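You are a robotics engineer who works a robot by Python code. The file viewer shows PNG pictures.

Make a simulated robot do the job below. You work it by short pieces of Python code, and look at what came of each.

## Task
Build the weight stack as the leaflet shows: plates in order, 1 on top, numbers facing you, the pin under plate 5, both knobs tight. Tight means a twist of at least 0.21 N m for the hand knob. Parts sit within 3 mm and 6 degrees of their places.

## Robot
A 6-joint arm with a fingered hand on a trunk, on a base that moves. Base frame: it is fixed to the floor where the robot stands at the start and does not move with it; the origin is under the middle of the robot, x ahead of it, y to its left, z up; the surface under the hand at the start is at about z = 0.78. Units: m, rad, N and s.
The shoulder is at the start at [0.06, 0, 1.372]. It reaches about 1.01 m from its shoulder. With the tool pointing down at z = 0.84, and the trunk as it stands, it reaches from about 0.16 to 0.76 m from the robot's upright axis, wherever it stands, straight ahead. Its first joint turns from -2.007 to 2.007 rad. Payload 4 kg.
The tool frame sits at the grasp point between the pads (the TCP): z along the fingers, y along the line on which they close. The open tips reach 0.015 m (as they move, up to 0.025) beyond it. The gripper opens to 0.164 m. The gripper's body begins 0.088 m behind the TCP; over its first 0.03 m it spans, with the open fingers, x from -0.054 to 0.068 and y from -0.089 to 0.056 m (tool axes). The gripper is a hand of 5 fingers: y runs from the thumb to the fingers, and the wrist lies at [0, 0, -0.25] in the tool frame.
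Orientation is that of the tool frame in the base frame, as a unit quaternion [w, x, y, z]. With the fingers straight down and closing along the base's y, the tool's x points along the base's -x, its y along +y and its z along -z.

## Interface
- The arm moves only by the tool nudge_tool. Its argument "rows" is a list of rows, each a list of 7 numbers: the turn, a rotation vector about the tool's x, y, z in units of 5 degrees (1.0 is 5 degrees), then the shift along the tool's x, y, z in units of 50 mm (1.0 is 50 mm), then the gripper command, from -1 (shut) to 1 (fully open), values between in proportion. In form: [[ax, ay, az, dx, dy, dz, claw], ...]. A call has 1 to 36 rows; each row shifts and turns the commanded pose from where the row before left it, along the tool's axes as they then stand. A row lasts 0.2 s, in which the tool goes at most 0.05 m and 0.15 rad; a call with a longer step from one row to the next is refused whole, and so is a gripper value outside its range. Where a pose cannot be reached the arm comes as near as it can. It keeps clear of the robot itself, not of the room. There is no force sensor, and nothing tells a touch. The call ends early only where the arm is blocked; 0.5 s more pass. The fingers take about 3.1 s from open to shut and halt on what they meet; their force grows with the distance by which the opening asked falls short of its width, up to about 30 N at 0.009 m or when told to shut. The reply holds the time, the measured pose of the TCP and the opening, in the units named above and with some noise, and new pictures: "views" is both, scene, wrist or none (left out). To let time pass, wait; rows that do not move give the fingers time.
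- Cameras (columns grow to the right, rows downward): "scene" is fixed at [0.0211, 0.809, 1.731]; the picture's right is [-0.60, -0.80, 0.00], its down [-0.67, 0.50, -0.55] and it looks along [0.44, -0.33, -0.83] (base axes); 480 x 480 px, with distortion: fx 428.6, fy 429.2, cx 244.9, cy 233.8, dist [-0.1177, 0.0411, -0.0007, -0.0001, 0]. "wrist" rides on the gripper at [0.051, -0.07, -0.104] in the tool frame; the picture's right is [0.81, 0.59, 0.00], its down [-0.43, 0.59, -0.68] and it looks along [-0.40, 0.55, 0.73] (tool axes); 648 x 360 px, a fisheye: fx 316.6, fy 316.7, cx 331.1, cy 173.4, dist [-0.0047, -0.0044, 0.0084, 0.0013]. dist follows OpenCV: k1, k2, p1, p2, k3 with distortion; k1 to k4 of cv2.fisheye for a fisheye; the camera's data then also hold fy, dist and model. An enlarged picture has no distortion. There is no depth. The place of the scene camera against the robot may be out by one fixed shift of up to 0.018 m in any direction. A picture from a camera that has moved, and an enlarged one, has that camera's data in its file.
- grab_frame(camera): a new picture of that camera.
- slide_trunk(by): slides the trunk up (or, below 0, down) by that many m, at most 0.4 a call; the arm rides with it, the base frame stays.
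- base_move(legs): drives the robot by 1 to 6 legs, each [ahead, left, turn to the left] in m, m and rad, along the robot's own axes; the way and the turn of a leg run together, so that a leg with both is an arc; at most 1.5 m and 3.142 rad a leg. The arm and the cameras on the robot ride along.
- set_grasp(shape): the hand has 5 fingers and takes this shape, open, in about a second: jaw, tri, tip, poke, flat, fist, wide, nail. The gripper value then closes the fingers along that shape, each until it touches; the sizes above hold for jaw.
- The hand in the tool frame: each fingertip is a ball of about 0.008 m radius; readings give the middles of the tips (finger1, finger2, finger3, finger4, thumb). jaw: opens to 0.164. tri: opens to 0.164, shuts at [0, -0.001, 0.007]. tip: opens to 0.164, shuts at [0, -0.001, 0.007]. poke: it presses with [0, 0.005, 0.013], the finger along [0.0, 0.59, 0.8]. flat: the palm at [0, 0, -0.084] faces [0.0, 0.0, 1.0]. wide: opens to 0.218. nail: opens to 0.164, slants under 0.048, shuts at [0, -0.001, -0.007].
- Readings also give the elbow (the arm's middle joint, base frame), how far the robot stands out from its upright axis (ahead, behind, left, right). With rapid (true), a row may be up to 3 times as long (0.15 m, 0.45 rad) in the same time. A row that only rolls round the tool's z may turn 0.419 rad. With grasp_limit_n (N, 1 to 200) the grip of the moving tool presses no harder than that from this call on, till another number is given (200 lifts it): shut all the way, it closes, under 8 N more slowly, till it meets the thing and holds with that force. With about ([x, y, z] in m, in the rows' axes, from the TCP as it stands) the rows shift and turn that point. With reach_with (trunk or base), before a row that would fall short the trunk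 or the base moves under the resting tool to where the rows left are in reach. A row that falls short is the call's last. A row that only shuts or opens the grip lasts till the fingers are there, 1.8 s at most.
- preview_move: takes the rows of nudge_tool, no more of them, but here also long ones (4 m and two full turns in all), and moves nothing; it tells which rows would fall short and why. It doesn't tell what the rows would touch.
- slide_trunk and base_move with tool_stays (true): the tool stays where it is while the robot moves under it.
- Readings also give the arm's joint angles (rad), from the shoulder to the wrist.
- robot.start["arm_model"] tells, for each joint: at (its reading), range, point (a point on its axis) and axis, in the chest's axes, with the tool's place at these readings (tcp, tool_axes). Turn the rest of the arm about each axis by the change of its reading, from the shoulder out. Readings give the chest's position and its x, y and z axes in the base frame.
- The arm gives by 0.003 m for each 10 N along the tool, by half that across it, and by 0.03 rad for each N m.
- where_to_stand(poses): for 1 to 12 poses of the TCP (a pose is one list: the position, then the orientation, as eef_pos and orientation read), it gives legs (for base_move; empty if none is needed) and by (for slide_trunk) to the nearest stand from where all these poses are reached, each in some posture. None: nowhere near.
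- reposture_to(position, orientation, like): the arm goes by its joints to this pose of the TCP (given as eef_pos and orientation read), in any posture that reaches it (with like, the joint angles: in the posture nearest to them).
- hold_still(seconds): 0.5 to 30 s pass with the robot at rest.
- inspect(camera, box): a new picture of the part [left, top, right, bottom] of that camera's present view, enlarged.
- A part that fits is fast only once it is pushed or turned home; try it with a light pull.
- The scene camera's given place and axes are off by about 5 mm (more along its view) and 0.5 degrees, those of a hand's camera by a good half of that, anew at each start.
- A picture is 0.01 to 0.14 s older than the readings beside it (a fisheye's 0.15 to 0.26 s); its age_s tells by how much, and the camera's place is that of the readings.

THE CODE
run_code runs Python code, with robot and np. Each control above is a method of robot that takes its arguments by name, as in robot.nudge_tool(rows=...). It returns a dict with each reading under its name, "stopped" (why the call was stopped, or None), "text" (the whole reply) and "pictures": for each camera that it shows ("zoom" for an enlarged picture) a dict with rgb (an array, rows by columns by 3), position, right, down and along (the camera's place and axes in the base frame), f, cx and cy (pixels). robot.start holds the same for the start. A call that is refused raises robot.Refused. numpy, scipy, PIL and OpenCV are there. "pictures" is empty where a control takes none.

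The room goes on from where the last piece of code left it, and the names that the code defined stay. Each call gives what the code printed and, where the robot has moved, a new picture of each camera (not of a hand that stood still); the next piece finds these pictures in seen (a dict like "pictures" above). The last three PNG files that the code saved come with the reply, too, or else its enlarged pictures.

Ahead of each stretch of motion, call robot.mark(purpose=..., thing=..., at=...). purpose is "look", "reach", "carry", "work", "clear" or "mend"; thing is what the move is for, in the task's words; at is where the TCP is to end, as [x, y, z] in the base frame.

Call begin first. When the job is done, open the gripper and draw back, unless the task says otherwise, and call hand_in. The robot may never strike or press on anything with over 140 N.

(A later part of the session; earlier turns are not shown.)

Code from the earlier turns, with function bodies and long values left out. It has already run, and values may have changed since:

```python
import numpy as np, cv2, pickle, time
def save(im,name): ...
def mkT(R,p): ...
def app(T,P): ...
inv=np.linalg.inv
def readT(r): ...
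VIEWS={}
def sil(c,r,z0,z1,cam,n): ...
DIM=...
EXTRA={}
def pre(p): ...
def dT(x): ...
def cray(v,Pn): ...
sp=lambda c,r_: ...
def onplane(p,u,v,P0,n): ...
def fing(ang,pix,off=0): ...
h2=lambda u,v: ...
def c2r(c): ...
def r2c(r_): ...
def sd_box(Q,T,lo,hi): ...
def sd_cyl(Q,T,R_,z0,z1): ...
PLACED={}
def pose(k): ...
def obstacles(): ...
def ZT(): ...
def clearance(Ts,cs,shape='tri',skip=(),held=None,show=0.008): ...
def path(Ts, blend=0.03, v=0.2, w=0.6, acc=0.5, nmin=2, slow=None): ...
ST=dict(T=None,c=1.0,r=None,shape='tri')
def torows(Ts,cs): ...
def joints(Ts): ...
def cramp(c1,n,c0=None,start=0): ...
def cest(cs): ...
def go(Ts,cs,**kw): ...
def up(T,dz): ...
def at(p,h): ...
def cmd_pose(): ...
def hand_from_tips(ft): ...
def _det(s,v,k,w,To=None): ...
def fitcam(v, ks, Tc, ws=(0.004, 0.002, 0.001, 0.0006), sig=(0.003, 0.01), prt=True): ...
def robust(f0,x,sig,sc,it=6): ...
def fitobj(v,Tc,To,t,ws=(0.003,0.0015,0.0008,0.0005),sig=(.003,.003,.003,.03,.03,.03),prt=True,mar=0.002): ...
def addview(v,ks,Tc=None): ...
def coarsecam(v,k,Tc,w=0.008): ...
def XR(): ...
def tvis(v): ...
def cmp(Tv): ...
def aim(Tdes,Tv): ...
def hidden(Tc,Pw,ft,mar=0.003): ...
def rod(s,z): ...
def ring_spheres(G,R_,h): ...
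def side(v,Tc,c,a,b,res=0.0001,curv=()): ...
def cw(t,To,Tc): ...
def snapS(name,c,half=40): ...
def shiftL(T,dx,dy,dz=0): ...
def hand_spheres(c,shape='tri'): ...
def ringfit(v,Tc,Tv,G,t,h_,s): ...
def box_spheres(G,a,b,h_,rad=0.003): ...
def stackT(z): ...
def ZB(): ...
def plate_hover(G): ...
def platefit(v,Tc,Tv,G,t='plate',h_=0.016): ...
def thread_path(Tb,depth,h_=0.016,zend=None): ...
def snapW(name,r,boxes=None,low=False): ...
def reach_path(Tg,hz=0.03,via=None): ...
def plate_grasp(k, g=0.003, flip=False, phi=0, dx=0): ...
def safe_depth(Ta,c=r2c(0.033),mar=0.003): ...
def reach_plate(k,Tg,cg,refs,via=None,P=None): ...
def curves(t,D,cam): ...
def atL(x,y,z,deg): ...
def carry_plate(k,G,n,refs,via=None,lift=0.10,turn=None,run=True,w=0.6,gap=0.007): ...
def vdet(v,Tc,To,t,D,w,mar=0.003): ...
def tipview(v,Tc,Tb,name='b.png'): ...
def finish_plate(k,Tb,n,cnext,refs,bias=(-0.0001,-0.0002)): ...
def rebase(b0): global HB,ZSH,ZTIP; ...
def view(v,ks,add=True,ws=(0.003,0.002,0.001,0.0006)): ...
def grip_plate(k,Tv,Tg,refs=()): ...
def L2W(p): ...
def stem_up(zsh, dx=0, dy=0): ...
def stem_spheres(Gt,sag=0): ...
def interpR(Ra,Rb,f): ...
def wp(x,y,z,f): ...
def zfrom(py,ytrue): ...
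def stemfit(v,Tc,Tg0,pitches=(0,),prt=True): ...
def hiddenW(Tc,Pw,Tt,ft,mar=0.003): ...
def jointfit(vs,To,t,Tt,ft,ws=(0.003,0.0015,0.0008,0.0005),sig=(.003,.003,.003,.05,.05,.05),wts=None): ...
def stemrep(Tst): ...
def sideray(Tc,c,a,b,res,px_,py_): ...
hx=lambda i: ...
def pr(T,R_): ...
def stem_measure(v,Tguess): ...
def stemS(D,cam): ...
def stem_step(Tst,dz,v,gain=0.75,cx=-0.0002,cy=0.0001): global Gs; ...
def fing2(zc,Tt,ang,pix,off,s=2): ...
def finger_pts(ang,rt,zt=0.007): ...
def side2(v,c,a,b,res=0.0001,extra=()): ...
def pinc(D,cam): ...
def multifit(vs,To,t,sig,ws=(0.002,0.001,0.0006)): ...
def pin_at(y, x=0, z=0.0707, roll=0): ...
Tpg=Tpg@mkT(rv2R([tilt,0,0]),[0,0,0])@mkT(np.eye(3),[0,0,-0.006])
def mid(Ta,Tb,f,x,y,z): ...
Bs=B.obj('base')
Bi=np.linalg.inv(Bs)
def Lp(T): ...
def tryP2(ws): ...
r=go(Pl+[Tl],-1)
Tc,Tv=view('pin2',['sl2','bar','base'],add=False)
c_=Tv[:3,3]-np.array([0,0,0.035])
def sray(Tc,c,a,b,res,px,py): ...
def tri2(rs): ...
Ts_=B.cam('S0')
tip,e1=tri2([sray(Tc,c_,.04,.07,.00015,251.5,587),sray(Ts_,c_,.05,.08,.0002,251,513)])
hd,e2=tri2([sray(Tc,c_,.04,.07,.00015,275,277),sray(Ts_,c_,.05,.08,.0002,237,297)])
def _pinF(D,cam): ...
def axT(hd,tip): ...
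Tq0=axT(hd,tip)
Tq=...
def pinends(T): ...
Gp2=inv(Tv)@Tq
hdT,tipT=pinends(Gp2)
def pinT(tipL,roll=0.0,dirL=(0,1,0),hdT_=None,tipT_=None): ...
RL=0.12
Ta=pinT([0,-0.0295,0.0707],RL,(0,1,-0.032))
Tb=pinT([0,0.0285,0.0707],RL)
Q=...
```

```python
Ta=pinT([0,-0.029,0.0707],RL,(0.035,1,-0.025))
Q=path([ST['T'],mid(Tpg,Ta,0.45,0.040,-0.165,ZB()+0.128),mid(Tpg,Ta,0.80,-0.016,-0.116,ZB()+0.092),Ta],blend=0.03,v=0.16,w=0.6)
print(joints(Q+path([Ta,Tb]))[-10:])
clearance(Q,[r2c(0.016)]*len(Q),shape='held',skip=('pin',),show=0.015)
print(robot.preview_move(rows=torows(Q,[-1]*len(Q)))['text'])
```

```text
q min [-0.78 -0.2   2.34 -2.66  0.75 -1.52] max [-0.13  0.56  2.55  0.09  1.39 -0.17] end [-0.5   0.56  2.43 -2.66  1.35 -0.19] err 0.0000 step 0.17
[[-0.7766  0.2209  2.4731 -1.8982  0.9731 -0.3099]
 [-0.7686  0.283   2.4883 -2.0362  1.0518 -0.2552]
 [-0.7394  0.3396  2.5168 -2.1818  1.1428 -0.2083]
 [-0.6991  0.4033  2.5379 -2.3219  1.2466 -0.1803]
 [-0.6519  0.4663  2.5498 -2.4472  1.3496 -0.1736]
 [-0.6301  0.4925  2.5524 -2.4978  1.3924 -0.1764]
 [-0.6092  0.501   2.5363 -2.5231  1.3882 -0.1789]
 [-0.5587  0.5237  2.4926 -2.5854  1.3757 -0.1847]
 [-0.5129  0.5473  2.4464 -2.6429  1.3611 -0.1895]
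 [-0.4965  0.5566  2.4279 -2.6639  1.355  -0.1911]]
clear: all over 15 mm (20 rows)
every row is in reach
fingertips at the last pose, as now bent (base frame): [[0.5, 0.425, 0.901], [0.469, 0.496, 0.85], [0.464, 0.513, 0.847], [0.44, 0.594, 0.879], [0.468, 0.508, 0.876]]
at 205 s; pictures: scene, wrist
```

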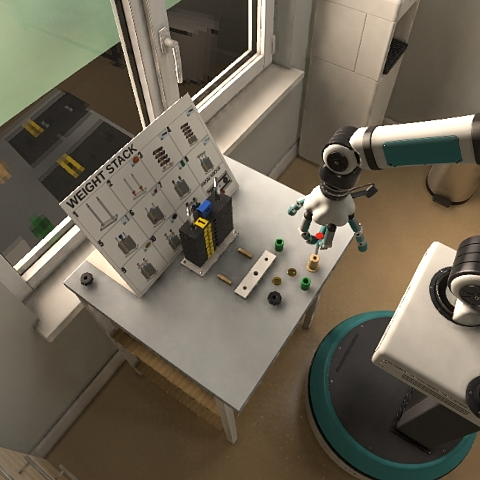

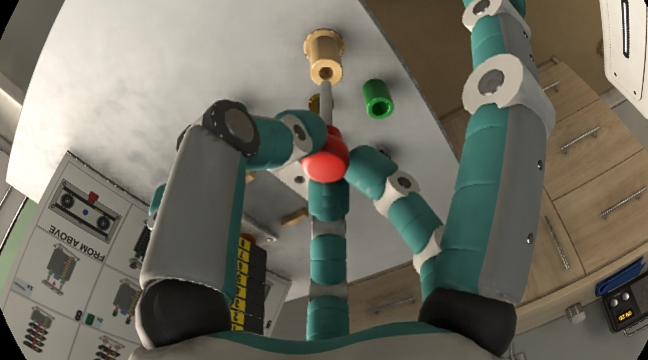

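```python
robot.mark(purpose='carry',thing='pin',at=[float(x) for x in Ta[:3,3]])
r=go(Q+[Ta,Ta],-1)
print(r['fingertips'],r['joint angles'])
snapW('pin3',r)
Tc,Tv=view('pin3',['base','p1','p3','p5','p7','p8'],add=False)
g5=app(Bs,np.array([[0,-0.0235,0.0707]]))[0]
snapS('Spin3',app(Bs,np.array([[0,-0.05,0.0707]]))[0],35)
Tq=Tv@Gp2
print(app(Bi,pinends(Tq))*1000)
save(side('pin3',Tc,g5,0.05,0.05,0.00011,curv=[cw('pinF',Tq,Tc)]),'a.png')
save(side('Spin3',Ts_,app(Bs,np.array([[0,-0.05,0.0707]]))[0],0.07,0.07,0.00016,curv=[cw('pinF',Tq,Ts_)]),'b.png')
```

```text
t 209.2 pos [0.4632, 0.5035, 0.8605] off(tool) mm [0.9 0.4 0.2] mrad [-1.  2.  6.] w 0.0253 stopped None
[[0.0915, -0.0296, 0.0045], [0.0072, 0.0121, 0.0039], [-0.0085, 0.0137, 0.004], [-0.089, -0.0294, 0.0043], [0.0, -0.015, 0.0041]] [-0.623, 0.489, 0.0, 2.562, -2.506, 1.395, -0.164]
cam fit pin3 [-0.3  3.3 -2.4  7.1 -1.1 -5. ] n 239 med 0.33
seen-cmd (tool) mm [ 0.5 -0.9 -1.9] mrad [5.4 1.6 2.5] | read-cmd [0.9 0.4 0.2] [-1.  2.  6.]
[[  -2.2409 -105.0218   73.6775]
 [   0.4401  -30.7844   72.2255]]
at 209 s; pictures: scene, wrist, a.png, b.png
```

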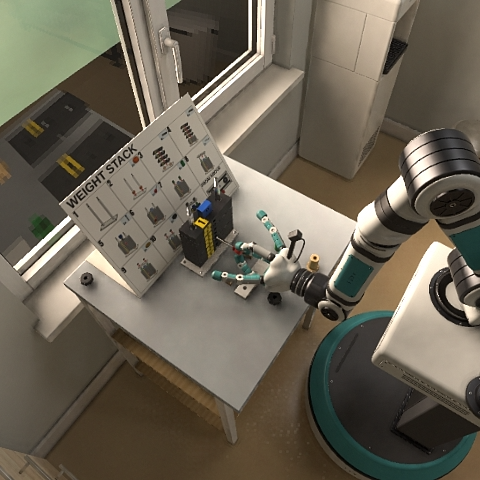

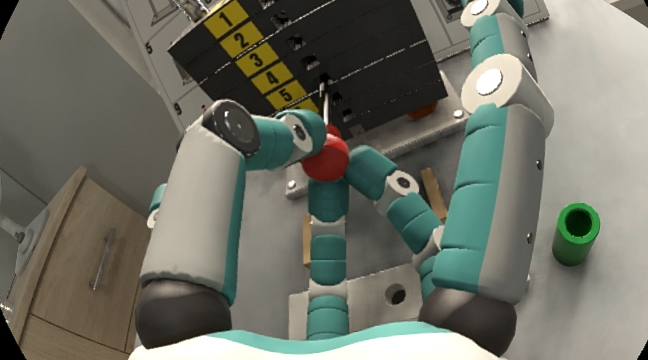

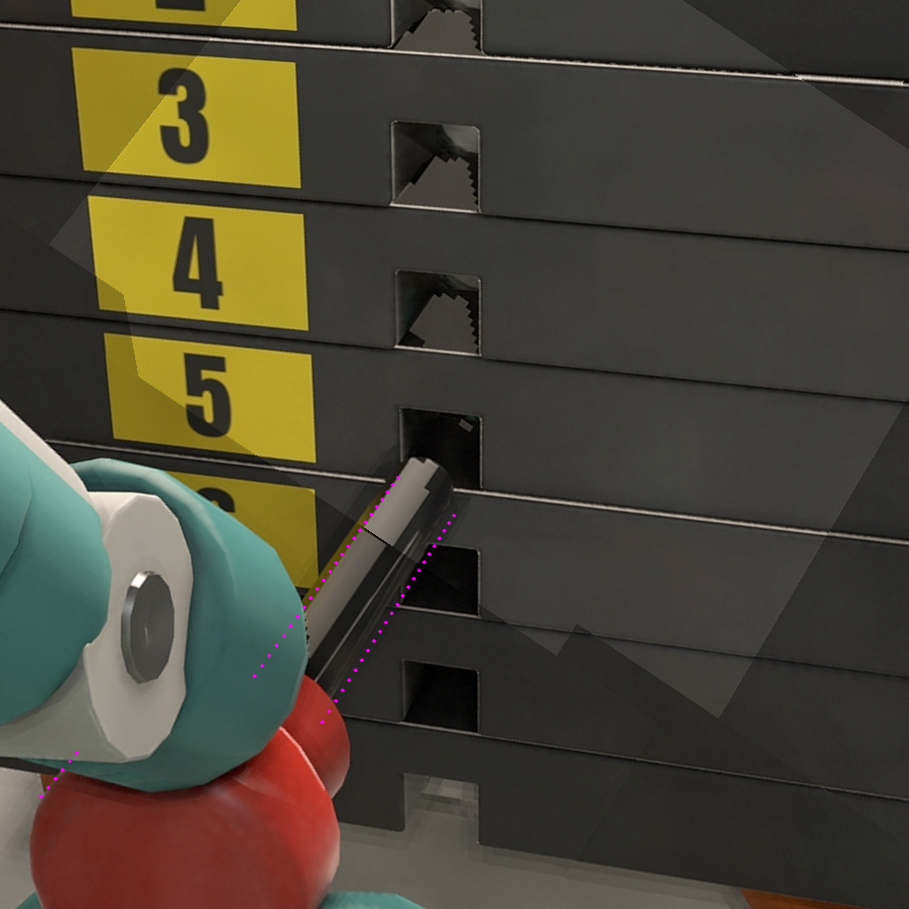

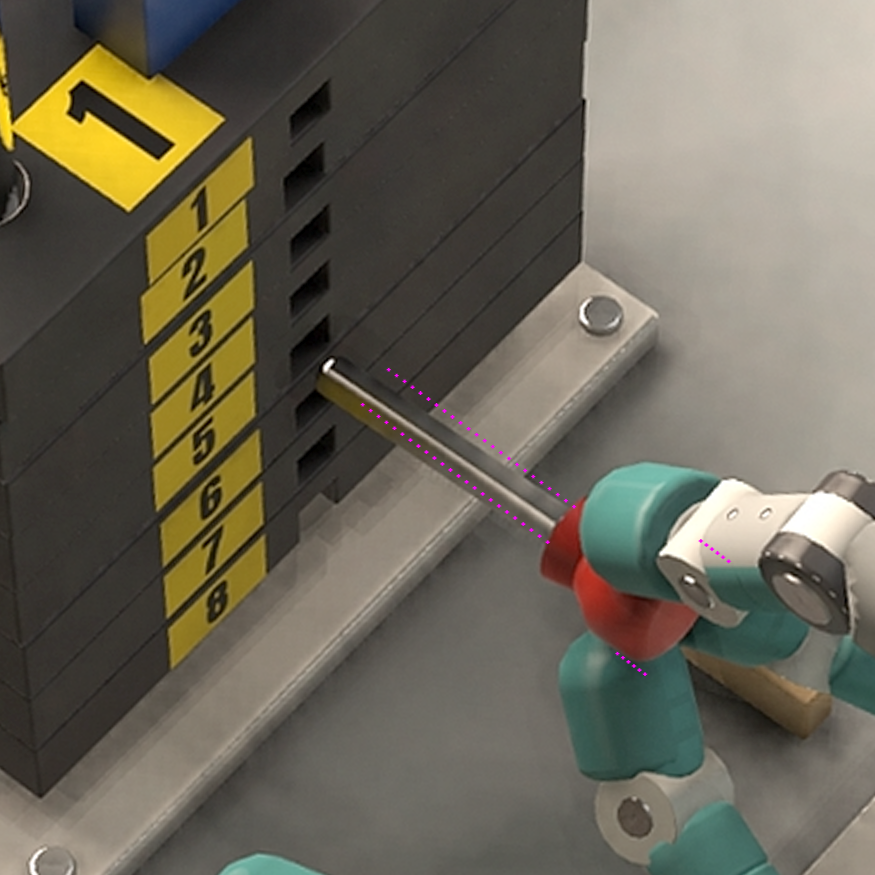

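```python
cS=app(Bs,np.array([[0,-0.05,0.0707]]))[0]
gW=sray(Tc,g5,.05,.05,.00011,442,450); gS=sray(Ts_,cS,.07,.07,.00016,310,343)
gp,e=tri2([gW,gS]); print('groove',app(Bi,gp[None])*1000,e)
tW=sray(Tc,g5,.05,.05,.00011,425,482); tS=sray(Ts_,cS,.07,.07,.00016,331,373)
tp,e=tri2([tW,tS]); print('tip',app(Bi,tp[None])*1000,e)
# groove by scene ray on the face plane
def onface(ray,y=-0.0228):
    o=app(Bi,ray[0][None])[0]; u=Bi[:3,:3]@ray[1]; return (o+u*(y-o[1])/u[1])*1000
print(onface(gS),onface(gW))
im1=side('pin3',Tc,g5,0.02,0.02,0.00005); im2=side('Spin3',Ts_,g5,0.02,0.02,0.00005)
g=lambda im:(255*(im/255.)**0.65).astype(np.uint8)
save(np.hstack([g(im1),g(im2)]),'a.png')
Tq=jointfit([('pin3',Tc),('Spin3',Ts_)],axT(pinends(Tv@Gp2)[0]+(tp-pinends(Tv@Gp2)[1]),tp),'pinF',Tv,r['fingertips'],ws=(0.001,0.0007,0.0005),sig=(0.002,0.002,0.0005,0.03,0.03,0.001))
print(app(Bi,pinends(Tq))*1000)
```

```text
groove [[ -0.678  -23.6818  71.8604]] [np.float64(0.8592565383223353), np.float64(0.8592565383222551)]
tip [[ -1.5932 -28.9366  70.1195]] [np.float64(0.3789381336436247), np.float64(0.37893813364352014)]
[  0.4474 -22.8     71.2586] [ -1.6099 -22.8     70.7166]
joint [-0.4 -0.2  0.  -5.9 -9.4  0. ] +- [0.4 0.2 0.5 4.1 6.8 1. ] [(32, 0.29), (40, 0.28)]
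[[  -4.0453 -103.1965   71.2116]
 [  -0.9247  -28.9658   70.4584]]
at 209 s; pictures: a.png
```

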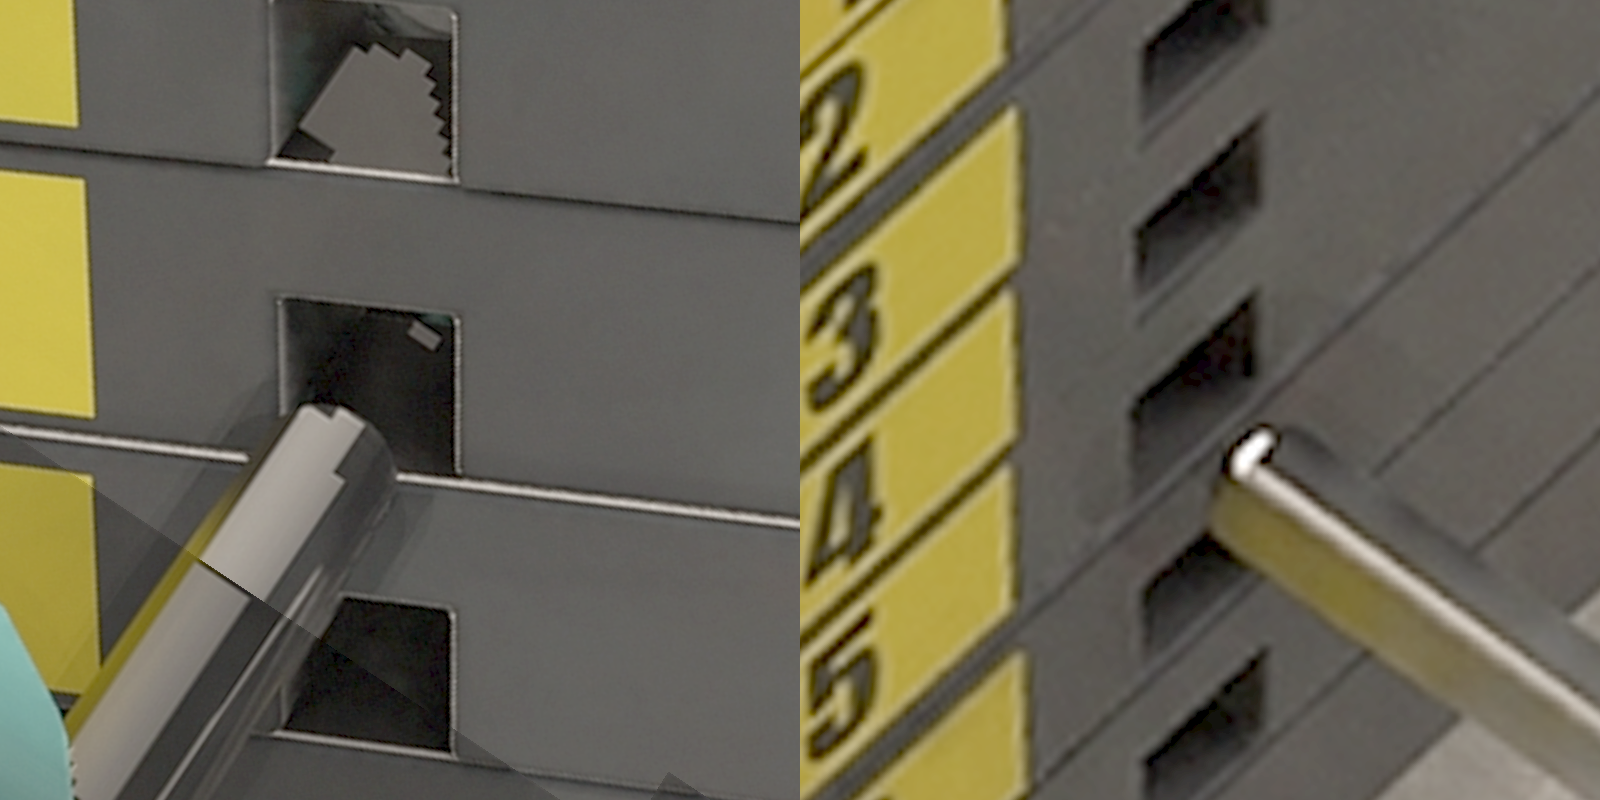

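```python
def spx(Tc,c,a,b,res,Pw):
    d=Tc[:3,3]-c; D_=np.linalg.norm(d); d=d/D_; x=np.cross([0,0,1],d); x/=np.linalg.norm(x); y=np.cross(d,x)
    q=Pw-c; k=D_/(D_-q@d); return np.array([(a+k*(q@x))/res,(b-k*(q@y))/res])
from scipy.optimize import least_squares
def reloff(obs,p0):
    f=lambda o: np.concatenate([spx(T_,c,a,b,res,p0+Bs[:3,:3]@o/1000)-spx(T_,c,a,b,res,p0)-np.array(dpx) for T_,c,a,b,res,dpx in obs])
    s=least_squares(f,np.zeros(3)); return s.x,s.fun
print(reloff([(Tc,g5,.02,.02,.00005,(-45,84)),(Ts_,g5,.02,.02,.00005,(61.5,82))],g5))
```

```text
(array([-0.8202, -4.8302, -2.1664]), array([ 4.5904, -3.6683, -0.5705,  5.9349]))
at 209 s; pictures: none, as the robot has not moved
```

```python
ox,oz=0.0006,0.0019
Ta2=pinT([ox,-0.0253,0.0707+oz],RL,(0.025,1,-0.02))
joints([Ta2])
robot.mark(purpose='carry',thing='pin',at=[float(x) for x in pinT([ox,0.0285,0.0707+oz],RL)[:3,3]])
Pa=path([ST['T'],Ta2],v=0.02)
r=go(Pa+[Ta2],-1)
snapW('pin4',r)
Tc=r_Tc=VIEWS['pin4']['T']
Tc,Tv=view('pin4',['base','p8'],add=False)
snapS('Spin4',cS,35)
im1=side('pin4',Tc,g5,0.02,0.02,0.00005); im2=side('Spin4',Ts_,g5,0.02,0.02,0.00005)
save(np.hstack([g(im1),g(im2)]),'a.png')
```

```text
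q min [-0.61  0.49  2.55 -2.53  1.4  -0.17] max [-0.61  0.49  2.55 -2.53  1.4  -0.17] end [-0.61  0.49  2.55 -2.53  1.4  -0.17] err 0.0000 step 0
t 209.8 pos [0.4669, 0.5046, 0.8632] off(tool) mm [-0.1 -0.9  0.3] mrad [-5.  5. -2.] w 0.0253 stopped None
cam fit pin4 [ 0.4 -0.9  1.8  0.3 -0.3  0.2] n 21 med 0.06
seen-cmd (tool) mm [ 0.4 -0.8  4.5] mrad [-3.8  1.9 -2.2] | read-cmd [-0.1 -0.9  0.3] [-5.  5. -2.]
at 210 s; pictures: scene, wrist, a.png
```

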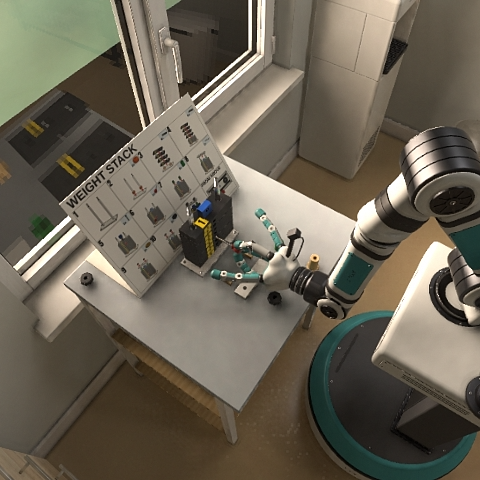

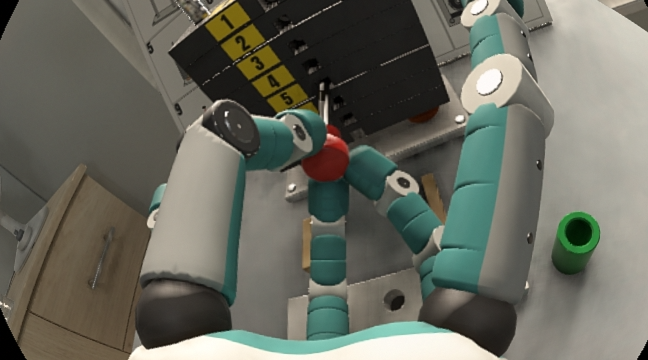

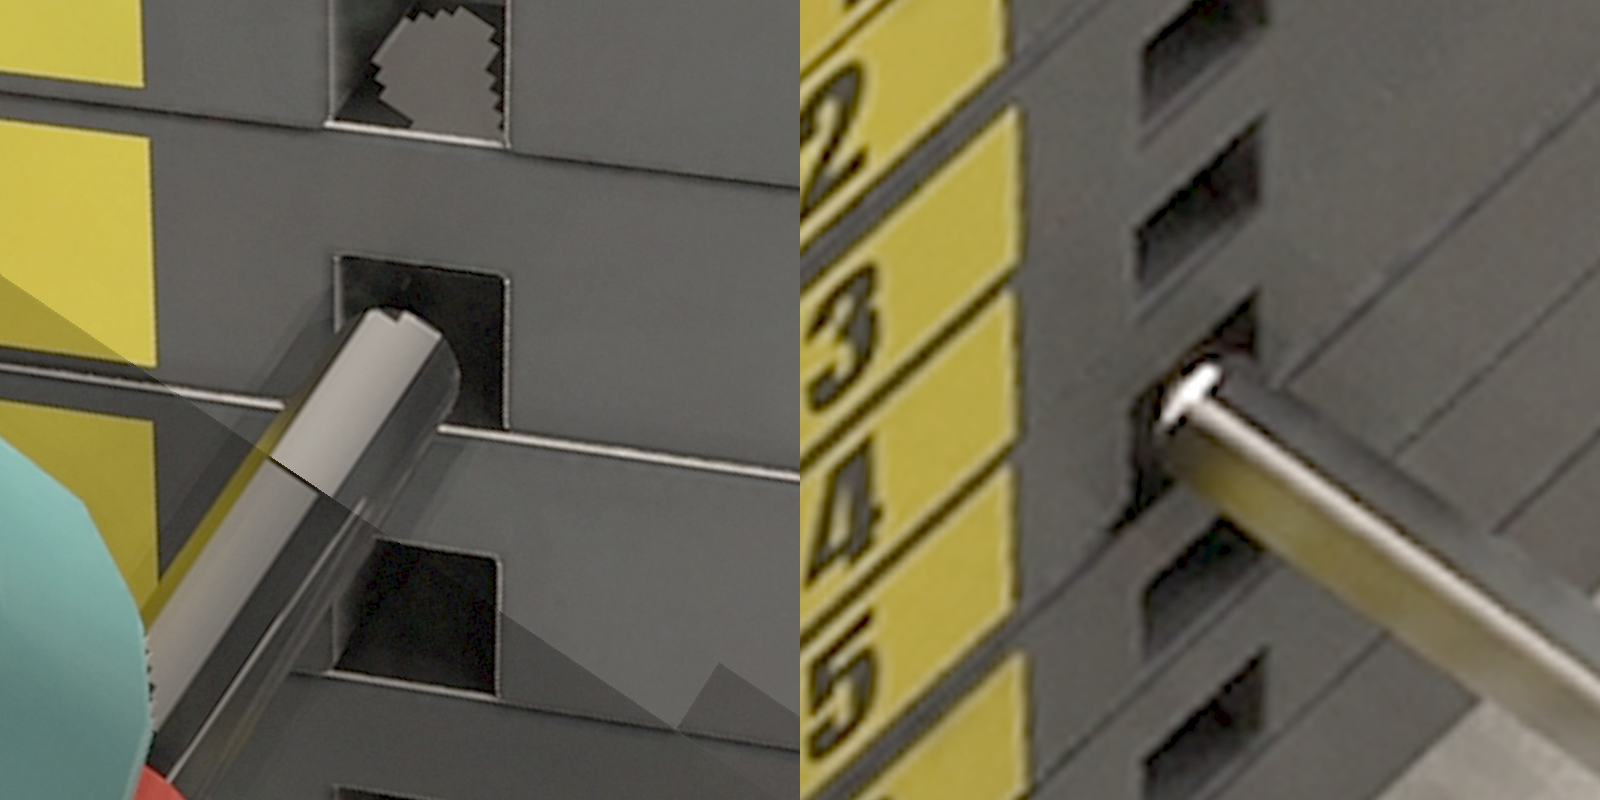

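```python
print(reloff([(Tc,g5,.02,.02,.00005,(-29,31)),(Ts_,g5,.02,.02,.00005,(3.5,18))],g5))
Tq=jointfit([('pin4',Tc),('Spin4',Ts_)],ST['T']@Gp2,'pinF',Tv,r['fingertips'],ws=(0.002,0.001,0.0007,0.0005),sig=(0.002,0.002,0.0005,0.03,0.03,0.001))
print(app(Bi,pinends(Tq))*1000)
print(app(Bi,pinends(readT(r)@Gp2))*1000)
```

```text
(array([-0.7697, -0.8739, -0.9829]), array([ 9.4254, -7.6816, -0.7827, 12.1416]))
joint [ 0.3 -2.2 -0.  54.1 -7.2 -0. ] +- [0.1 0.2 0.5 4.1 2.4 1. ] [(28, 0.15), (50, 0.06)]
[[ -1.0656 -99.5207  76.2703]
 [ -0.5966 -25.411   70.9771]]
[[ -1.4444 -99.215   74.9331]
 [  0.8426 -24.9715  73.1566]]
at 210 s; pictures: none, as the robot has not moved
```

```python
ox,oz=0.0013,0.0014
Ta3=pinT([ox,-0.0135,0.0707+oz],RL,(0.012,1,-0.010))
Tm=pinT([ox,-0.0225,0.0707+oz],RL,(0.022,1,-0.018))
joints([Tm,Ta3])
robot.mark(purpose='work',thing='pin',at=[float(x) for x in pinT([ox,0.0285,0.0707+oz],RL)[:3,3]])
Pa=[Tm]+path([Tm,Ta3],v=0.018)
print(len(Pa))
r=go(Pa+[Ta3,Ta3],-1)
print(r['fingertips'])
snapW('pin5',r)
Tc,Tv=view('pin5',['base','p8'],add=False)
snapS('Spin5',cS,35)
Tq=readT(r)@Gp2
print(app(Bi,pinends(Tq))*1000)
im1=side('pin5',Tc,g5,0.04,0.04,0.0001); im2=side('Spin5',Ts_,cS,0.05,0.05,0.000125,curv=[cw('pinF',Tq,Ts_)])
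save(np.hstack([g(im1),g(im2)]),'a.png')
```

```text
q min [-0.6   0.5   2.53 -2.58  1.4  -0.17] max [-0.57  0.51  2.55 -2.54  1.4  -0.17] end [-0.57  0.51  2.53 -2.58  1.4  -0.17] err 0.0000 step 0.04
4
t 211.1 pos [0.4787, 0.5064, 0.8607] off(tool) mm [0.3 0.4 0.3] mrad [-4. -2.  5.] w 0.0253 stopped None
[[0.0915, -0.0296, 0.0045], [0.0072, 0.0121, 0.0039], [-0.0085, 0.0137, 0.004], [-0.089, -0.0294, 0.0043], [0.0, -0.015, 0.0041]]
cam fit pin5 [ 1.6  0.7 -1.1  0.1  1.8 -1.8] n 29 med 0.11
seen-cmd (tool) mm [ 1.8 -0.4  1.6] mrad [-2.2 -2.3  3.6] | read-cmd [0.3 0.4 0.3] [-4. -2.  5.]
[[  0.7069 -87.4902  72.4283]
 [  1.4727 -13.2015  71.3827]]
at 211 s; pictures: scene, wrist, a.png
```

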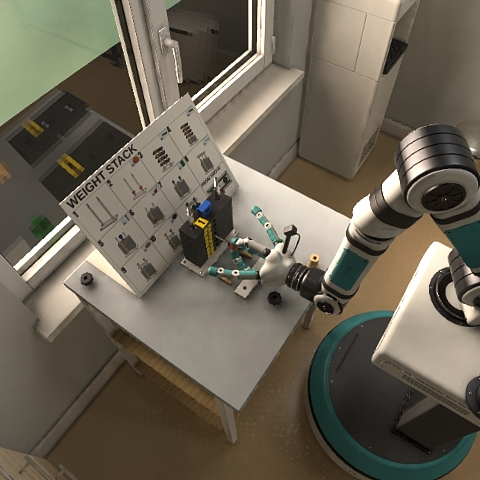

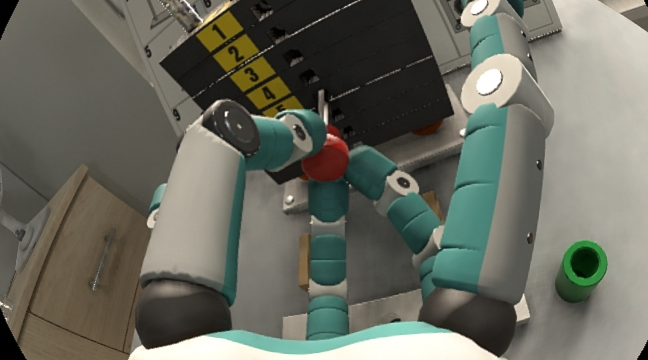

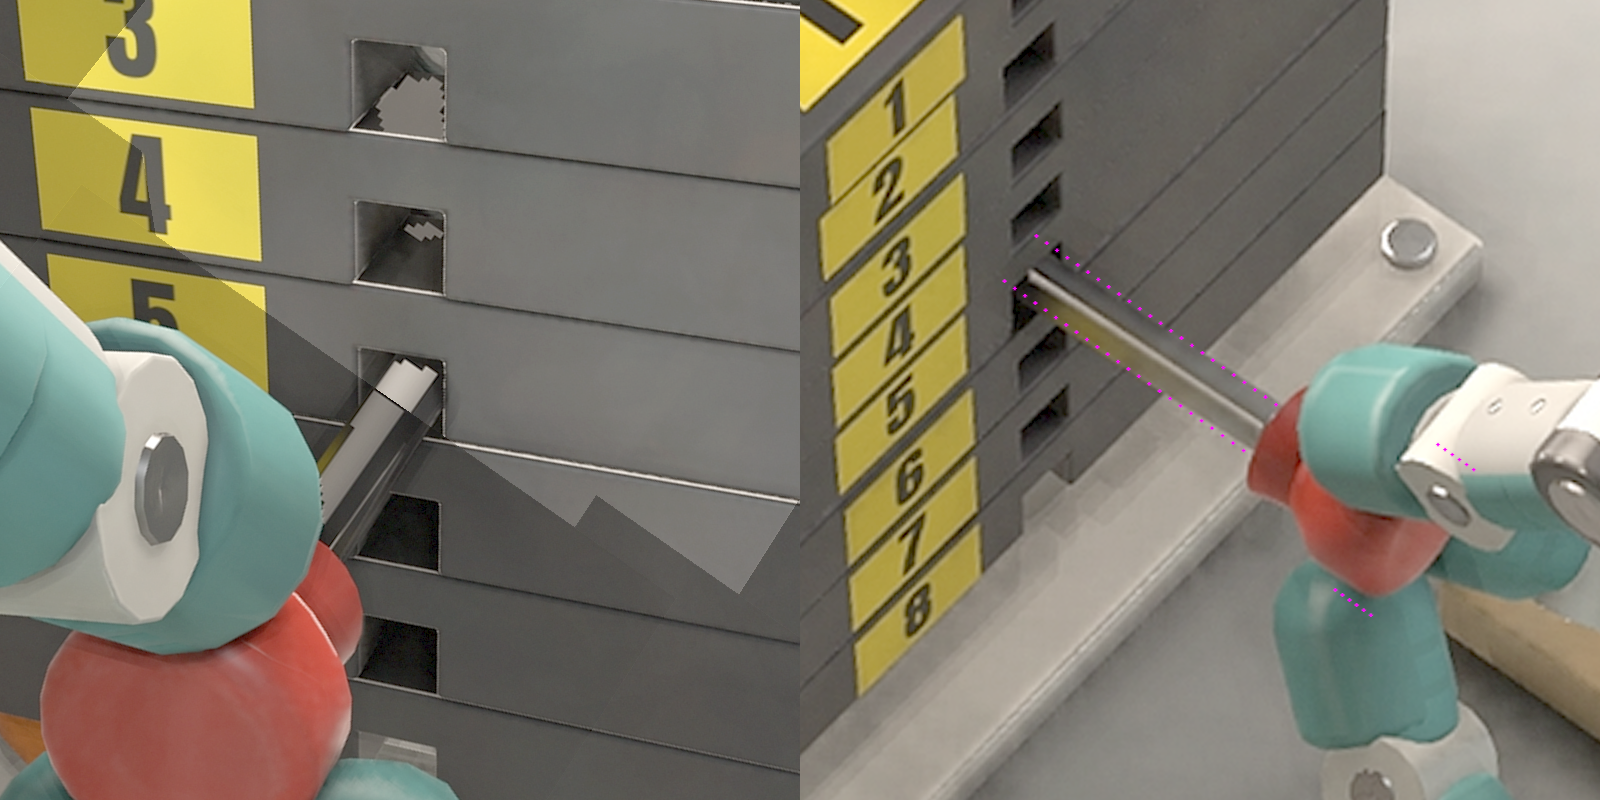

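```python
ox,oz=0.0008,0.0010
Tm=pinT([ox,0.0,0.0707+oz],RL,(0.004,1,-0.003))
Tb=pinT([ox,0.0300,0.0707+oz],RL)
Pa=path([ST['T'],Tm,Tb],v=0.035,blend=0.005)
print(len(Pa)); joints(Pa)
r=go(Pa+[Tb,Tb],-1)
print(r['fingertips'])
snapW('pin6',r)
Tc,Tv=view('pin6',['base','p8'],add=False)
snapS('Spin6',cS,35)
Tq=readT(r)@Gp2
print(app(Bi,pinends(Tq))*1000)
im1=side('pin6',Tc,g5,0.04,0.04,0.0001); im2=side('Spin6',Ts_,g5,0.04,0.04,0.0001,curv=[cw('pinF',Tq,Ts_)])
save(np.hstack([g(im1),g(im2)]),'a.png')
```

```text
7
q min [-0.56  0.52  2.43 -2.67  1.35 -0.19] max [-0.49  0.55  2.52 -2.6   1.4  -0.17] end [-0.49  0.55  2.43 -2.67  1.35 -0.19] err 0.0000 step 0.02
t 213.0 pos [0.5165, 0.5205, 0.8603] off(tool) mm [-1.2 -0.2 -2.8] mrad [-3. -1. -1.] w 0.0254 stopped None
[[0.0915, -0.0296, 0.0045], [0.0072, 0.0121, 0.0039], [-0.0085, 0.0137, 0.004], [-0.089, -0.0294, 0.0043], [0.0, -0.015, 0.0041]]
cam fit pin6 [-0.8  0.2  2.  -0.8  0.4 -2.3] n 27 med 0.16
seen-cmd (tool) mm [-1.  -0.6 -1.5] mrad [-4.3  0.8 -4.3] | read-cmd [-1.2 -0.2 -2.8] [-3. -1. -1.]
[[ -0.3397 -47.1649  72.0022]
 [ -0.3921  27.1346  71.7484]]
at 213 s; pictures: scene, wrist, a.png
```

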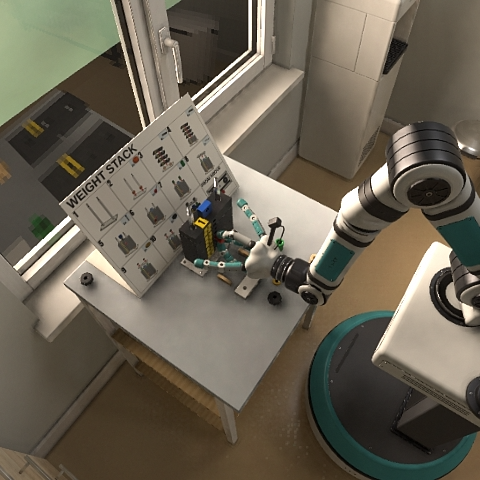

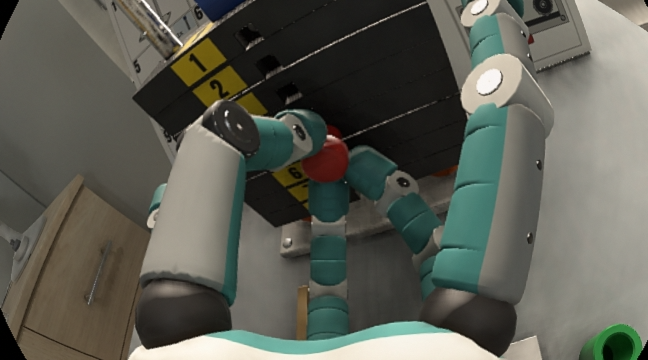

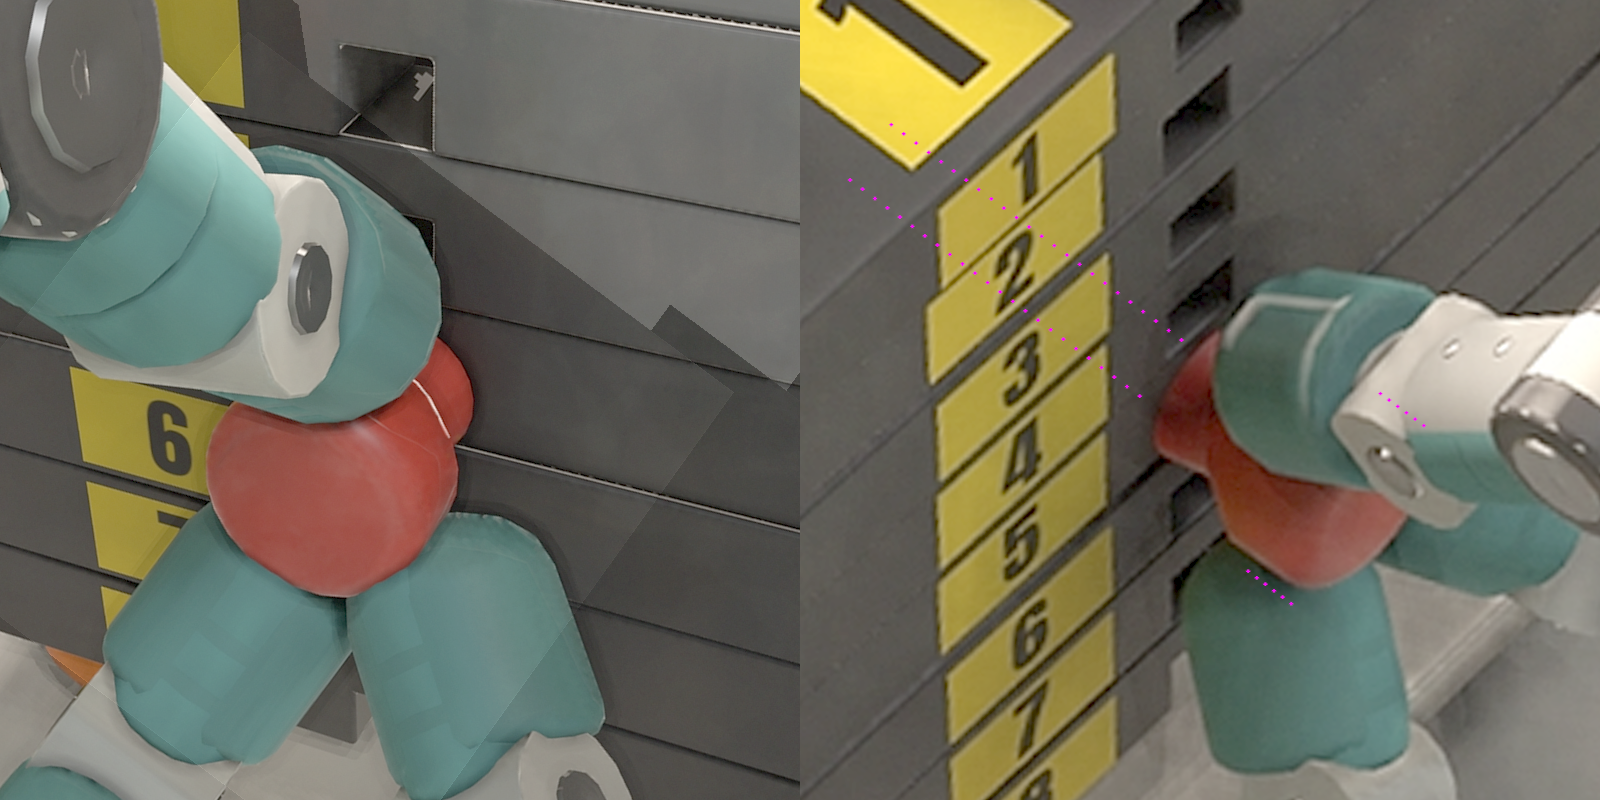

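```python
PLACED['pin']=pinT([0,0.0285,0.0700],RL)@Gp2
print(Bi@atL(0,0,ZB(),0)); print(Bi@atL(0,0,ZB(),90))
print({k:Lp(pose(k)).round(1) for k in ['sl1','sl2','wa1','wa2','kn1','kn2','bar']})
print(DIM)
O=obstacles(); print(O['pin'],O['sl1'],O['head'])
def hd_ok(Ts,cs,shape,skip): 
    clearance(Ts,cs,shape=shape,skip=skip,show=0.012)
for k in ['sl1','sl2']:
  p=Lp(pose(k))/1000
  for deg in range(-180,180,30):
    T=atL(p[0],p[1],ZT()+0.030,deg); print(k,deg,end=' '); hd_ok([T],[r2c(0.026)],'tri',(k,)); print('     ',end=''); hd_ok([T],[r2c(0.017)],'held',(k,))
```

```text
[[-1.  0.  0.  0.]
 [ 0.  1.  0.  0.]
 [ 0.  0. -1.  0.]
 [ 0.  0.  0.  1.]]
[[-0. -1.  0.  0.]
 [-1.  0.  0.  0.]
 [ 0.  0. -1.  0.]
 [ 0.  0.  0.  1.]]
{'sl1': array([  99.3, -144.8,   22.5]), 'sl2': array([  40.9, -255.8,   22.5]), 'wa1': array([  14.9, -191.8,   -2.2]), 'wa2': array([  56.8, -210.1,   -2.2]), 'kn1': array([ -30.6, -213. ,    9.8]), 'kn2': array([-249.2,  198.6,    9.8]), 'bar': array([   0. , -139.8,    4.5])}
{'pL': 0.07, 'pW': 0.0235, 'hs': 0.048, 'hr': 0.0071, 'sl': 0.01175, 'sw': 0.006, 'l0': -0.037, 'l1': -0.0147, 'l2': -0.02, 'l3': 0.0042, 'bL': 0.08, 'bW': 0.034, 'rr': 0.006, 'tr': 0.004, 'rH': np.float64(0.19729449496352183), 'tH': np.float64(0.22129449496352183), 'barL': 0.07, 'barW': 0.016, 'barr': 0.0047, 'barc': 0.0062, 'stW': 0.0098, 'stL': 0.139, 'st0': 0.012, 'stp': 0.0162, 'str': 0.0055, 'hW': 0.0157, 'hL': 0.028, 'hZ': 0.004, 'hh': 0.018, 'hhr': 0.0052, 'bur': 0.007, 'buR': 0.016, 'slr': 0.0071, 'slR': 0.011, 'war': 0.0055, 'waR': 0.0105, 'knr': 0.0046, 'buT': 0.0142, 'slT': 0.0104, 'knT': 0.0143, 'bx': 0.0, 'by': 0.0}
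Traceback (most recent call last):
  File "code120", line 5, in <module>
    O=obstacles(); print(O['pin'],O['sl1'],O['head'])
                         ~^^^^^^^
KeyError: 'pin'
at 213 s; pictures: none, as the robot has not moved
```

```python
O=obstacles(); print(O['sl1'],O['head'],O['holder'])
def hd_ok(Ts,cs,shape,skip): 
    clearance(Ts,cs,shape=shape,skip=skip,show=0.012)
for k in ['sl1','sl2']:
  p=Lp(pose(k))/1000
  for deg in range(-180,180,45):
    T=atL(p[0],p[1],ZT()+0.030,deg); print(k,deg,end=' '); hd_ok([T],[r2c(0.026)],'tri',(k,)); print('     ',end=''); hd_ok([T],[r2c(0.017)],'held',(k,))
for s in (1,-1):
  for deg in range(-180,180,30):
    T=atL(0.048*s,0,ZB()+0.1764,deg); print('rod',s,deg,end=' '); hd_ok([T],[r2c(0.025)],'tri',()); print('     ',end=''); hd_ok([T],[r2c(0.018)],'held',())
```

```text
('c', array([[ 0.3256,  0.9455,  0.    ,  0.4543],
       [-0.9455,  0.3256, -0.    ,  0.3955],
       [-0.    ,  0.    ,  1.    ,  0.8096],
       [ 0.    ,  0.    ,  0.    ,  1.    ]]), 0.011, -0.029, 0) ('b', array([[ 0.    , -0.3245, -0.9459,  0.5554],
       [ 0.    ,  0.9459, -0.3245,  0.5351],
       [ 1.    ,  0.    ,  0.    ,  0.9335],
       [ 0.    ,  0.    ,  0.    ,  1.    ]]), [0, -0.0155, -0.012], [0.028, 0.0155, 0.004]) ('c', array([[1.    , 0.    , 0.    , 0.3597],
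       [0.    , 1.    , 0.    , 0.3625],
       [0.    , 0.    , 1.    , 0.8536],
       [0.    , 0.    , 0.    , 1.    ]]), 0.011, -0.075, -0.024)
sl1 -180 clear: all over 12 mm (1 rows)
     clear: bar/f4 6.4@0 (1 rows)
sl1 -135 clear: bar/th 8.3@0, p1/cam 10.5@0, p2/cam 11.7@0 (1 rows)
     clear: p1/cam 10.5@0, wa1/f4 10.9@0, p2/cam 11.7@0 (1 rows)
sl1 -90 clear: p7/f1 0.1@0, p8/f1 1.2@0, bar/th 4.6@0, p6/f1 7.2@0, sl2/f4 7.5@0 (1 rows)
     clear: bar/th 9.3@0, holder/f4 11.2@0 (1 rows)
sl1 -45 clear: bar/th 9.9@0 (1 rows)
     clear: all over 12 mm (1 rows)
sl1 0 clear: bar/f2 10.5@0 (1 rows)
     clear: all over 12 mm (1 rows)
sl1 45 clear: sl2/f1 3.2@0, bar/f2 4.7@0 (1 rows)
     clear: bar/f2 9.4@0 (1 rows)
sl1 90 clear: bar/f3 6.7@0, bar/f2 7.3@0 (1 rows)
     clear: holder/f1 10.3@0, bar/f3 11.7@0, bar/f2 11.7@0 (1 rows)
sl1 135 clear: bar/f3 4.7@0, p7/f4 7.3@0, p8/f4 8.1@0 (1 rows)
     clear: bar/f3 9.4@0 (1 rows)
sl2 -180 clear: all over 12 mm (1 rows)
     clear: kn1/f4 0.2@0, holder/f1 5.3@0 (1 rows)
sl2 -135 clear: holder/f2 0.9@0, sl1/f1 3.2@0 (1 rows)
     clear: holder/f2 4.1@0 (1 rows)
sl2 -90 clear: holder/f2 5.7@0 (1 rows)
     clear: holder/f2 7.9@0, bar/f1 8.8@0 (1 rows)
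sl2 -45 clear: holder/f3 -7.3@0 (1 rows)
     clear: holder/f3 -1.8@0, kn1/f1 -1.2@0 (1 rows)
sl2 0 clear: all over 12 mm (1 rows)
     clear: all over 12 mm (1 rows)
sl2 45 clear: all over 12 mm (1 rows)
     clear: holder/f4 10.9@0 (1 rows)
sl2 90 clear: holder/th -4.5@0, sl1/f4 7.5@0 (1 rows)
     clear: holder/th -0.0@0, bar/f4 8.8@0 (1 rows)
sl2 135 clear: all over 12 mm (1 rows)
     clear: all over 12 mm (1 rows)
rod 1 -180 clear: rodR/f3 11.0@0, rodR/f2 11.0@0, rodR/th 11.0@0 (1 rows)
     clear: rodR/f3 4.0@0, rodR/f2 4.0@0, rodR/th 4.0@0, tipR/f3 6.0@0, tipR/f2 6.0@0, tipR/th 6.0@0 (1 rows)
rod 1 -150 clear: tipL/f4 5.5@0, rodL/f4 7.9@0, rodR/f3 11.0@0, rodR/f2 11.0@0, rodR/th 11.0@0 (1 rows)
     clear: rodR/f3 4.0@0, rodR/f2 4.0@0, rodR/th 4.0@0, rodL/f4 4.7@0, tipR/f3 6.0@0, tipR/f2 6.0@0, tipR/th 6.0@0, tipL/f4 6.7@0 (1 rows)
rod 1 -120 clear: head/th 0.2@0, rodR/th 11.0@0, rodR/f3 11.0@0, rodR/f2 11.0@0 (1 rows)
     clear: head/th 3.0@0, rodR/th 4.0@0, rodR/f3 4.0@0, rodR/f2 4.0@0, tipR/th 6.0@0, tipR/f3 6.0@0, tipR/f2 6.0@0 (1 rows)
rod 1 -90 clear: head/th -6.6@0, rodR/th 11.0@0, rodR/f2 11.0@0, rodR/f3 11.0@0 (1 rows)
     clear: head/th -1.0@0, rodR/th 4.0@0, rodR/f3 4.0@0, rodR/f2 4.0@0, tipR/th 6.0@0, tipR/f3 6.0@0, tipR/f2 6.0@0 (1 rows)
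rod 1 -60 clear: head/th 0.2@0, rodR/f3 11.0@0, rodR/th 11.0@0, rodR/f2 11.0@0 (1 rows)
     clear: head/th 3.0@0, rodR/th 4.0@0, rodR/f3 4.0@0, rodR/f2 4.0@0, tipR/th 6.0@0, tipR/f3 6.0@0, tipR/f2 6.0@0 (1 rows)
rod 1 -30 clear: tipL/f1 5.5@0, rodL/f1 7.9@0, rodR/th 11.0@0, rodR/f3 11.0@0, rodR/f2 11.0@0 (1 rows)
     clear: rodR/th 4.0@0, rodR/f2 4.0@0, rodR/f3 4.0@0, rodL/f1 4.7@0, tipR/th 6.0@0, tipR/f2 6.0@0, tipR/f3 6.0@0, tipL/f1 6.7@0 (1 rows)
rod 1 0 clear: rodR/th 11.0@0, rodR/f2 11.0@0, rodR/f3 11.0@0 (1 rows)
     clear: rodR/th 4.0@0, rodR/f3 4.0@0, rodR/f2 4.0@0, tipR/th 6.0@0, tipR/f3 6.0@0, tipR/f2 6.0@0 (1 rows)
rod 1 30 clear: head/f2 -2.7@0, rodR/th 11.0@0, rodR/f2 11.0@0, rodR/f3 11.0@0 (1 rows)
     clear: head/f2 1.1@0, rodR/th 4.0@0, rodR/f2 4.0@0, rodR/f3 4.0@0, tipR/th 6.0@0, tipR/f2 6.0@0, tipR/f3 6.0@0 (1 rows)
rod 1 60 clear: head/f2 -6.4@0, rodR/f2 11.0@0, rodR/th 11.0@0, rodR/f3 11.0@0 (1 rows)
     clear: head/f2 -0.9@0, rodR/f2 4.0@0, rodR/th 4.0@0, rodR/f3 4.0@0, tipR/f2 6.0@0, tipR/th 6.0@0, tipR/f3 6.0@0 (1 rows)
rod 1 90 clear: head/f3 3.3@0, head/f2 3.3@0, rodR/f2 11.0@0, rodR/f3 11.0@0, rodR/th 11.0@0 (1 rows)
     clear: rodR/f2 4.0@0, rodR/f3 4.0@0, rodR/th 4.0@0, head/f3 5.4@0, head/f2 5.4@0, tipR/f2 6.0@0, tipR/f3 6.0@0, tipR/th 6.0@0 (1 rows)
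rod 1 120 clear: head/f3 -6.4@0, rodR/f2 11.0@0, rodR/f3 11.0@0, rodR/th 11.0@0 (1 rows)
     clear: head/f3 -0.9@0, rodR/f3 4.0@0, rodR/f2 4.0@0, rodR/th 4.0@0, tipR/f3 6.0@0, tipR/f2 6.0@0, tipR/th 6.0@0 (1 rows)
rod 1 150 clear: head/f3 -2.7@0, rodR/f3 11.0@0, rodR/f2 11.0@0, rodR/th 11.0@0 (1 rows)
     clear: head/f3 1.1@0, rodR/f3 4.0@0, rodR/f2 4.0@0, rodR/th 4.0@0, tipR/f3 6.0@0, tipR/f2 6.0@0, tipR/th 6.0@0 (1 rows)
rod -1 -180 clear: rodL/f3 11.0@0, rodL/f2 11.0@0, rodL/th 11.0@0 (1 rows)
     clear: rodL/f2 4.0@0, rodL/f3 4.0@0, rodL/th 4.0@0, tipL/f2 6.0@0, tipL/f3 6.0@0, tipL/th 6.0@0 (1 rows)
rod -1 -150 clear: head/f2 -2.7@0, rodL/f3 11.0@0, rodL/th 11.0@0, rodL/f2 11.0@0 (1 rows)
     clear: head/f2 1.1@0, rodL/f3 4.0@0, rodL/th 4.0@0, rodL/f2 4.0@0, tipL/f3 6.0@0, tipL/th 6.0@0, tipL/f2 6.0@0 (1 rows)
rod -1 -120 clear: head/f2 -6.4@0, rodL/f3 11.0@0, rodL/th 11.0@0, rodL/f2 11.0@0 (1 rows)
     clear: head/f2 -0.9@0, rodL/th 4.0@0, rodL/f3 4.0@0, rodL/f2 4.0@0, tipL/th 6.0@0, tipL/f3 6.0@0, tipL/f2 6.0@0 (1 rows)
rod -1 -90 clear: head/f2 3.3@0, head/f3 3.3@0, rodL/th 11.0@0, rodL/f3 11.0@0, rodL/f2 11.0@0 (1 rows)
     clear: rodL/th 4.0@0, rodL/f3 4.0@0, rodL/f2 4.0@0, head/f2 5.4@0, head/f3 5.4@0, tipL/th 6.0@0, tipL/f3 6.0@0, tipL/f2 6.0@0 (1 rows)
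rod -1 -60 clear: head/f3 -6.4@0, rodL/th 11.0@0, rodL/f2 11.0@0, rodL/f3 11.0@0 (1 rows)
     clear: head/f3 -0.9@0, rodL/th 4.0@0, rodL/f3 4.0@0, rodL/f2 4.0@0, tipL/th 6.0@0, tipL/f3 6.0@0, tipL/f2 6.0@0 (1 rows)
rod -1 -30 clear: head/f3 -2.7@0, rodL/th 11.0@0, rodL/f2 11.0@0, rodL/f3 11.0@0 (1 rows)
     clear: head/f3 1.1@0, rodL/th 4.0@0, rodL/f3 4.0@0, rodL/f2 4.0@0, tipL/th 6.0@0, tipL/f3 6.0@0, tipL/f2 6.0@0 (1 rows)
rod -1 0 clear: rodL/th 11.0@0, rodL/f3 11.0@0, rodL/f2 11.0@0 (1 rows)
     clear: rodL/f2 4.0@0, rodL/th 4.0@0, rodL/f3 4.0@0, tipL/f2 6.0@0, tipL/th 6.0@0, tipL/f3 6.0@0 (1 rows)
rod -1 30 clear: tipR/f4 5.5@0, rodR/f4 7.9@0, rodL/f2 11.0@0, rodL/f3 11.0@0, rodL/th 11.0@0 (1 rows)
     clear: rodL/f2 4.0@0, rodL/f3 4.0@0, rodL/th 4.0@0, rodR/f4 4.7@0, tipL/f2 6.0@0, tipL/f3 6.0@0, tipL/th 6.0@0, tipR/f4 6.7@0 (1 rows)
rod -1 60 clear: head/th 0.2@0, rodL/f2 11.0@0, rodL/th 11.0@0, rodL/f3 11.0@0 (1 rows)
     clear: head/th 3.0@0, rodL/f3 4.0@0, rodL/f2 4.0@0, rodL/th 4.0@0, tipL/f3 6.0@0, tipL/f2 6.0@0, tipL/th 6.0@0 (1 rows)
rod -1 90 clear: head/th -6.6@0, rodL/f2 11.0@0, rodL/th 11.0@0, rodL/f3 11.0@0 (1 rows)
     clear: head/th -1.0@0, rodL/f2 4.0@0, rodL/f3 4.0@0, rodL/th 4.0@0, tipL/f2 6.0@0, tipL/f3 6.0@0, tipL/th 6.0@0 (1 rows)
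rod -1 120 clear: head/th 0.2@0, rodL/f3 11.0@0, rodL/f2 11.0@0, rodL/th 11.0@0 (1 rows)
     clear: head/th 3.0@0, rodL/f2 4.0@0, rodL/f3 4.0@0, rodL/th 4.0@0, tipL/f2 6.0@0, tipL/f3 6.0@0, tipL/th 6.0@0 (1 rows)
rod -1 150 clear: tipR/f1 5.5@0, rodR/f1 7.9@0, rodL/f3 11.0@0, rodL/f2 11.0@0, rodL/th 11.0@0 (1 rows)
     clear: rodL/f3 4.0@0, rodL/th 4.0@0, rodL/f2 4.0@0, rodR/f1 4.7@0, tipL/f3 6.0@0, tipL/th 6.0@0, tipL/f2 6.0@0, tipR/f1 6.7@0 (1 rows)
at 213 s; pictures: none, as the robot has not moved
```

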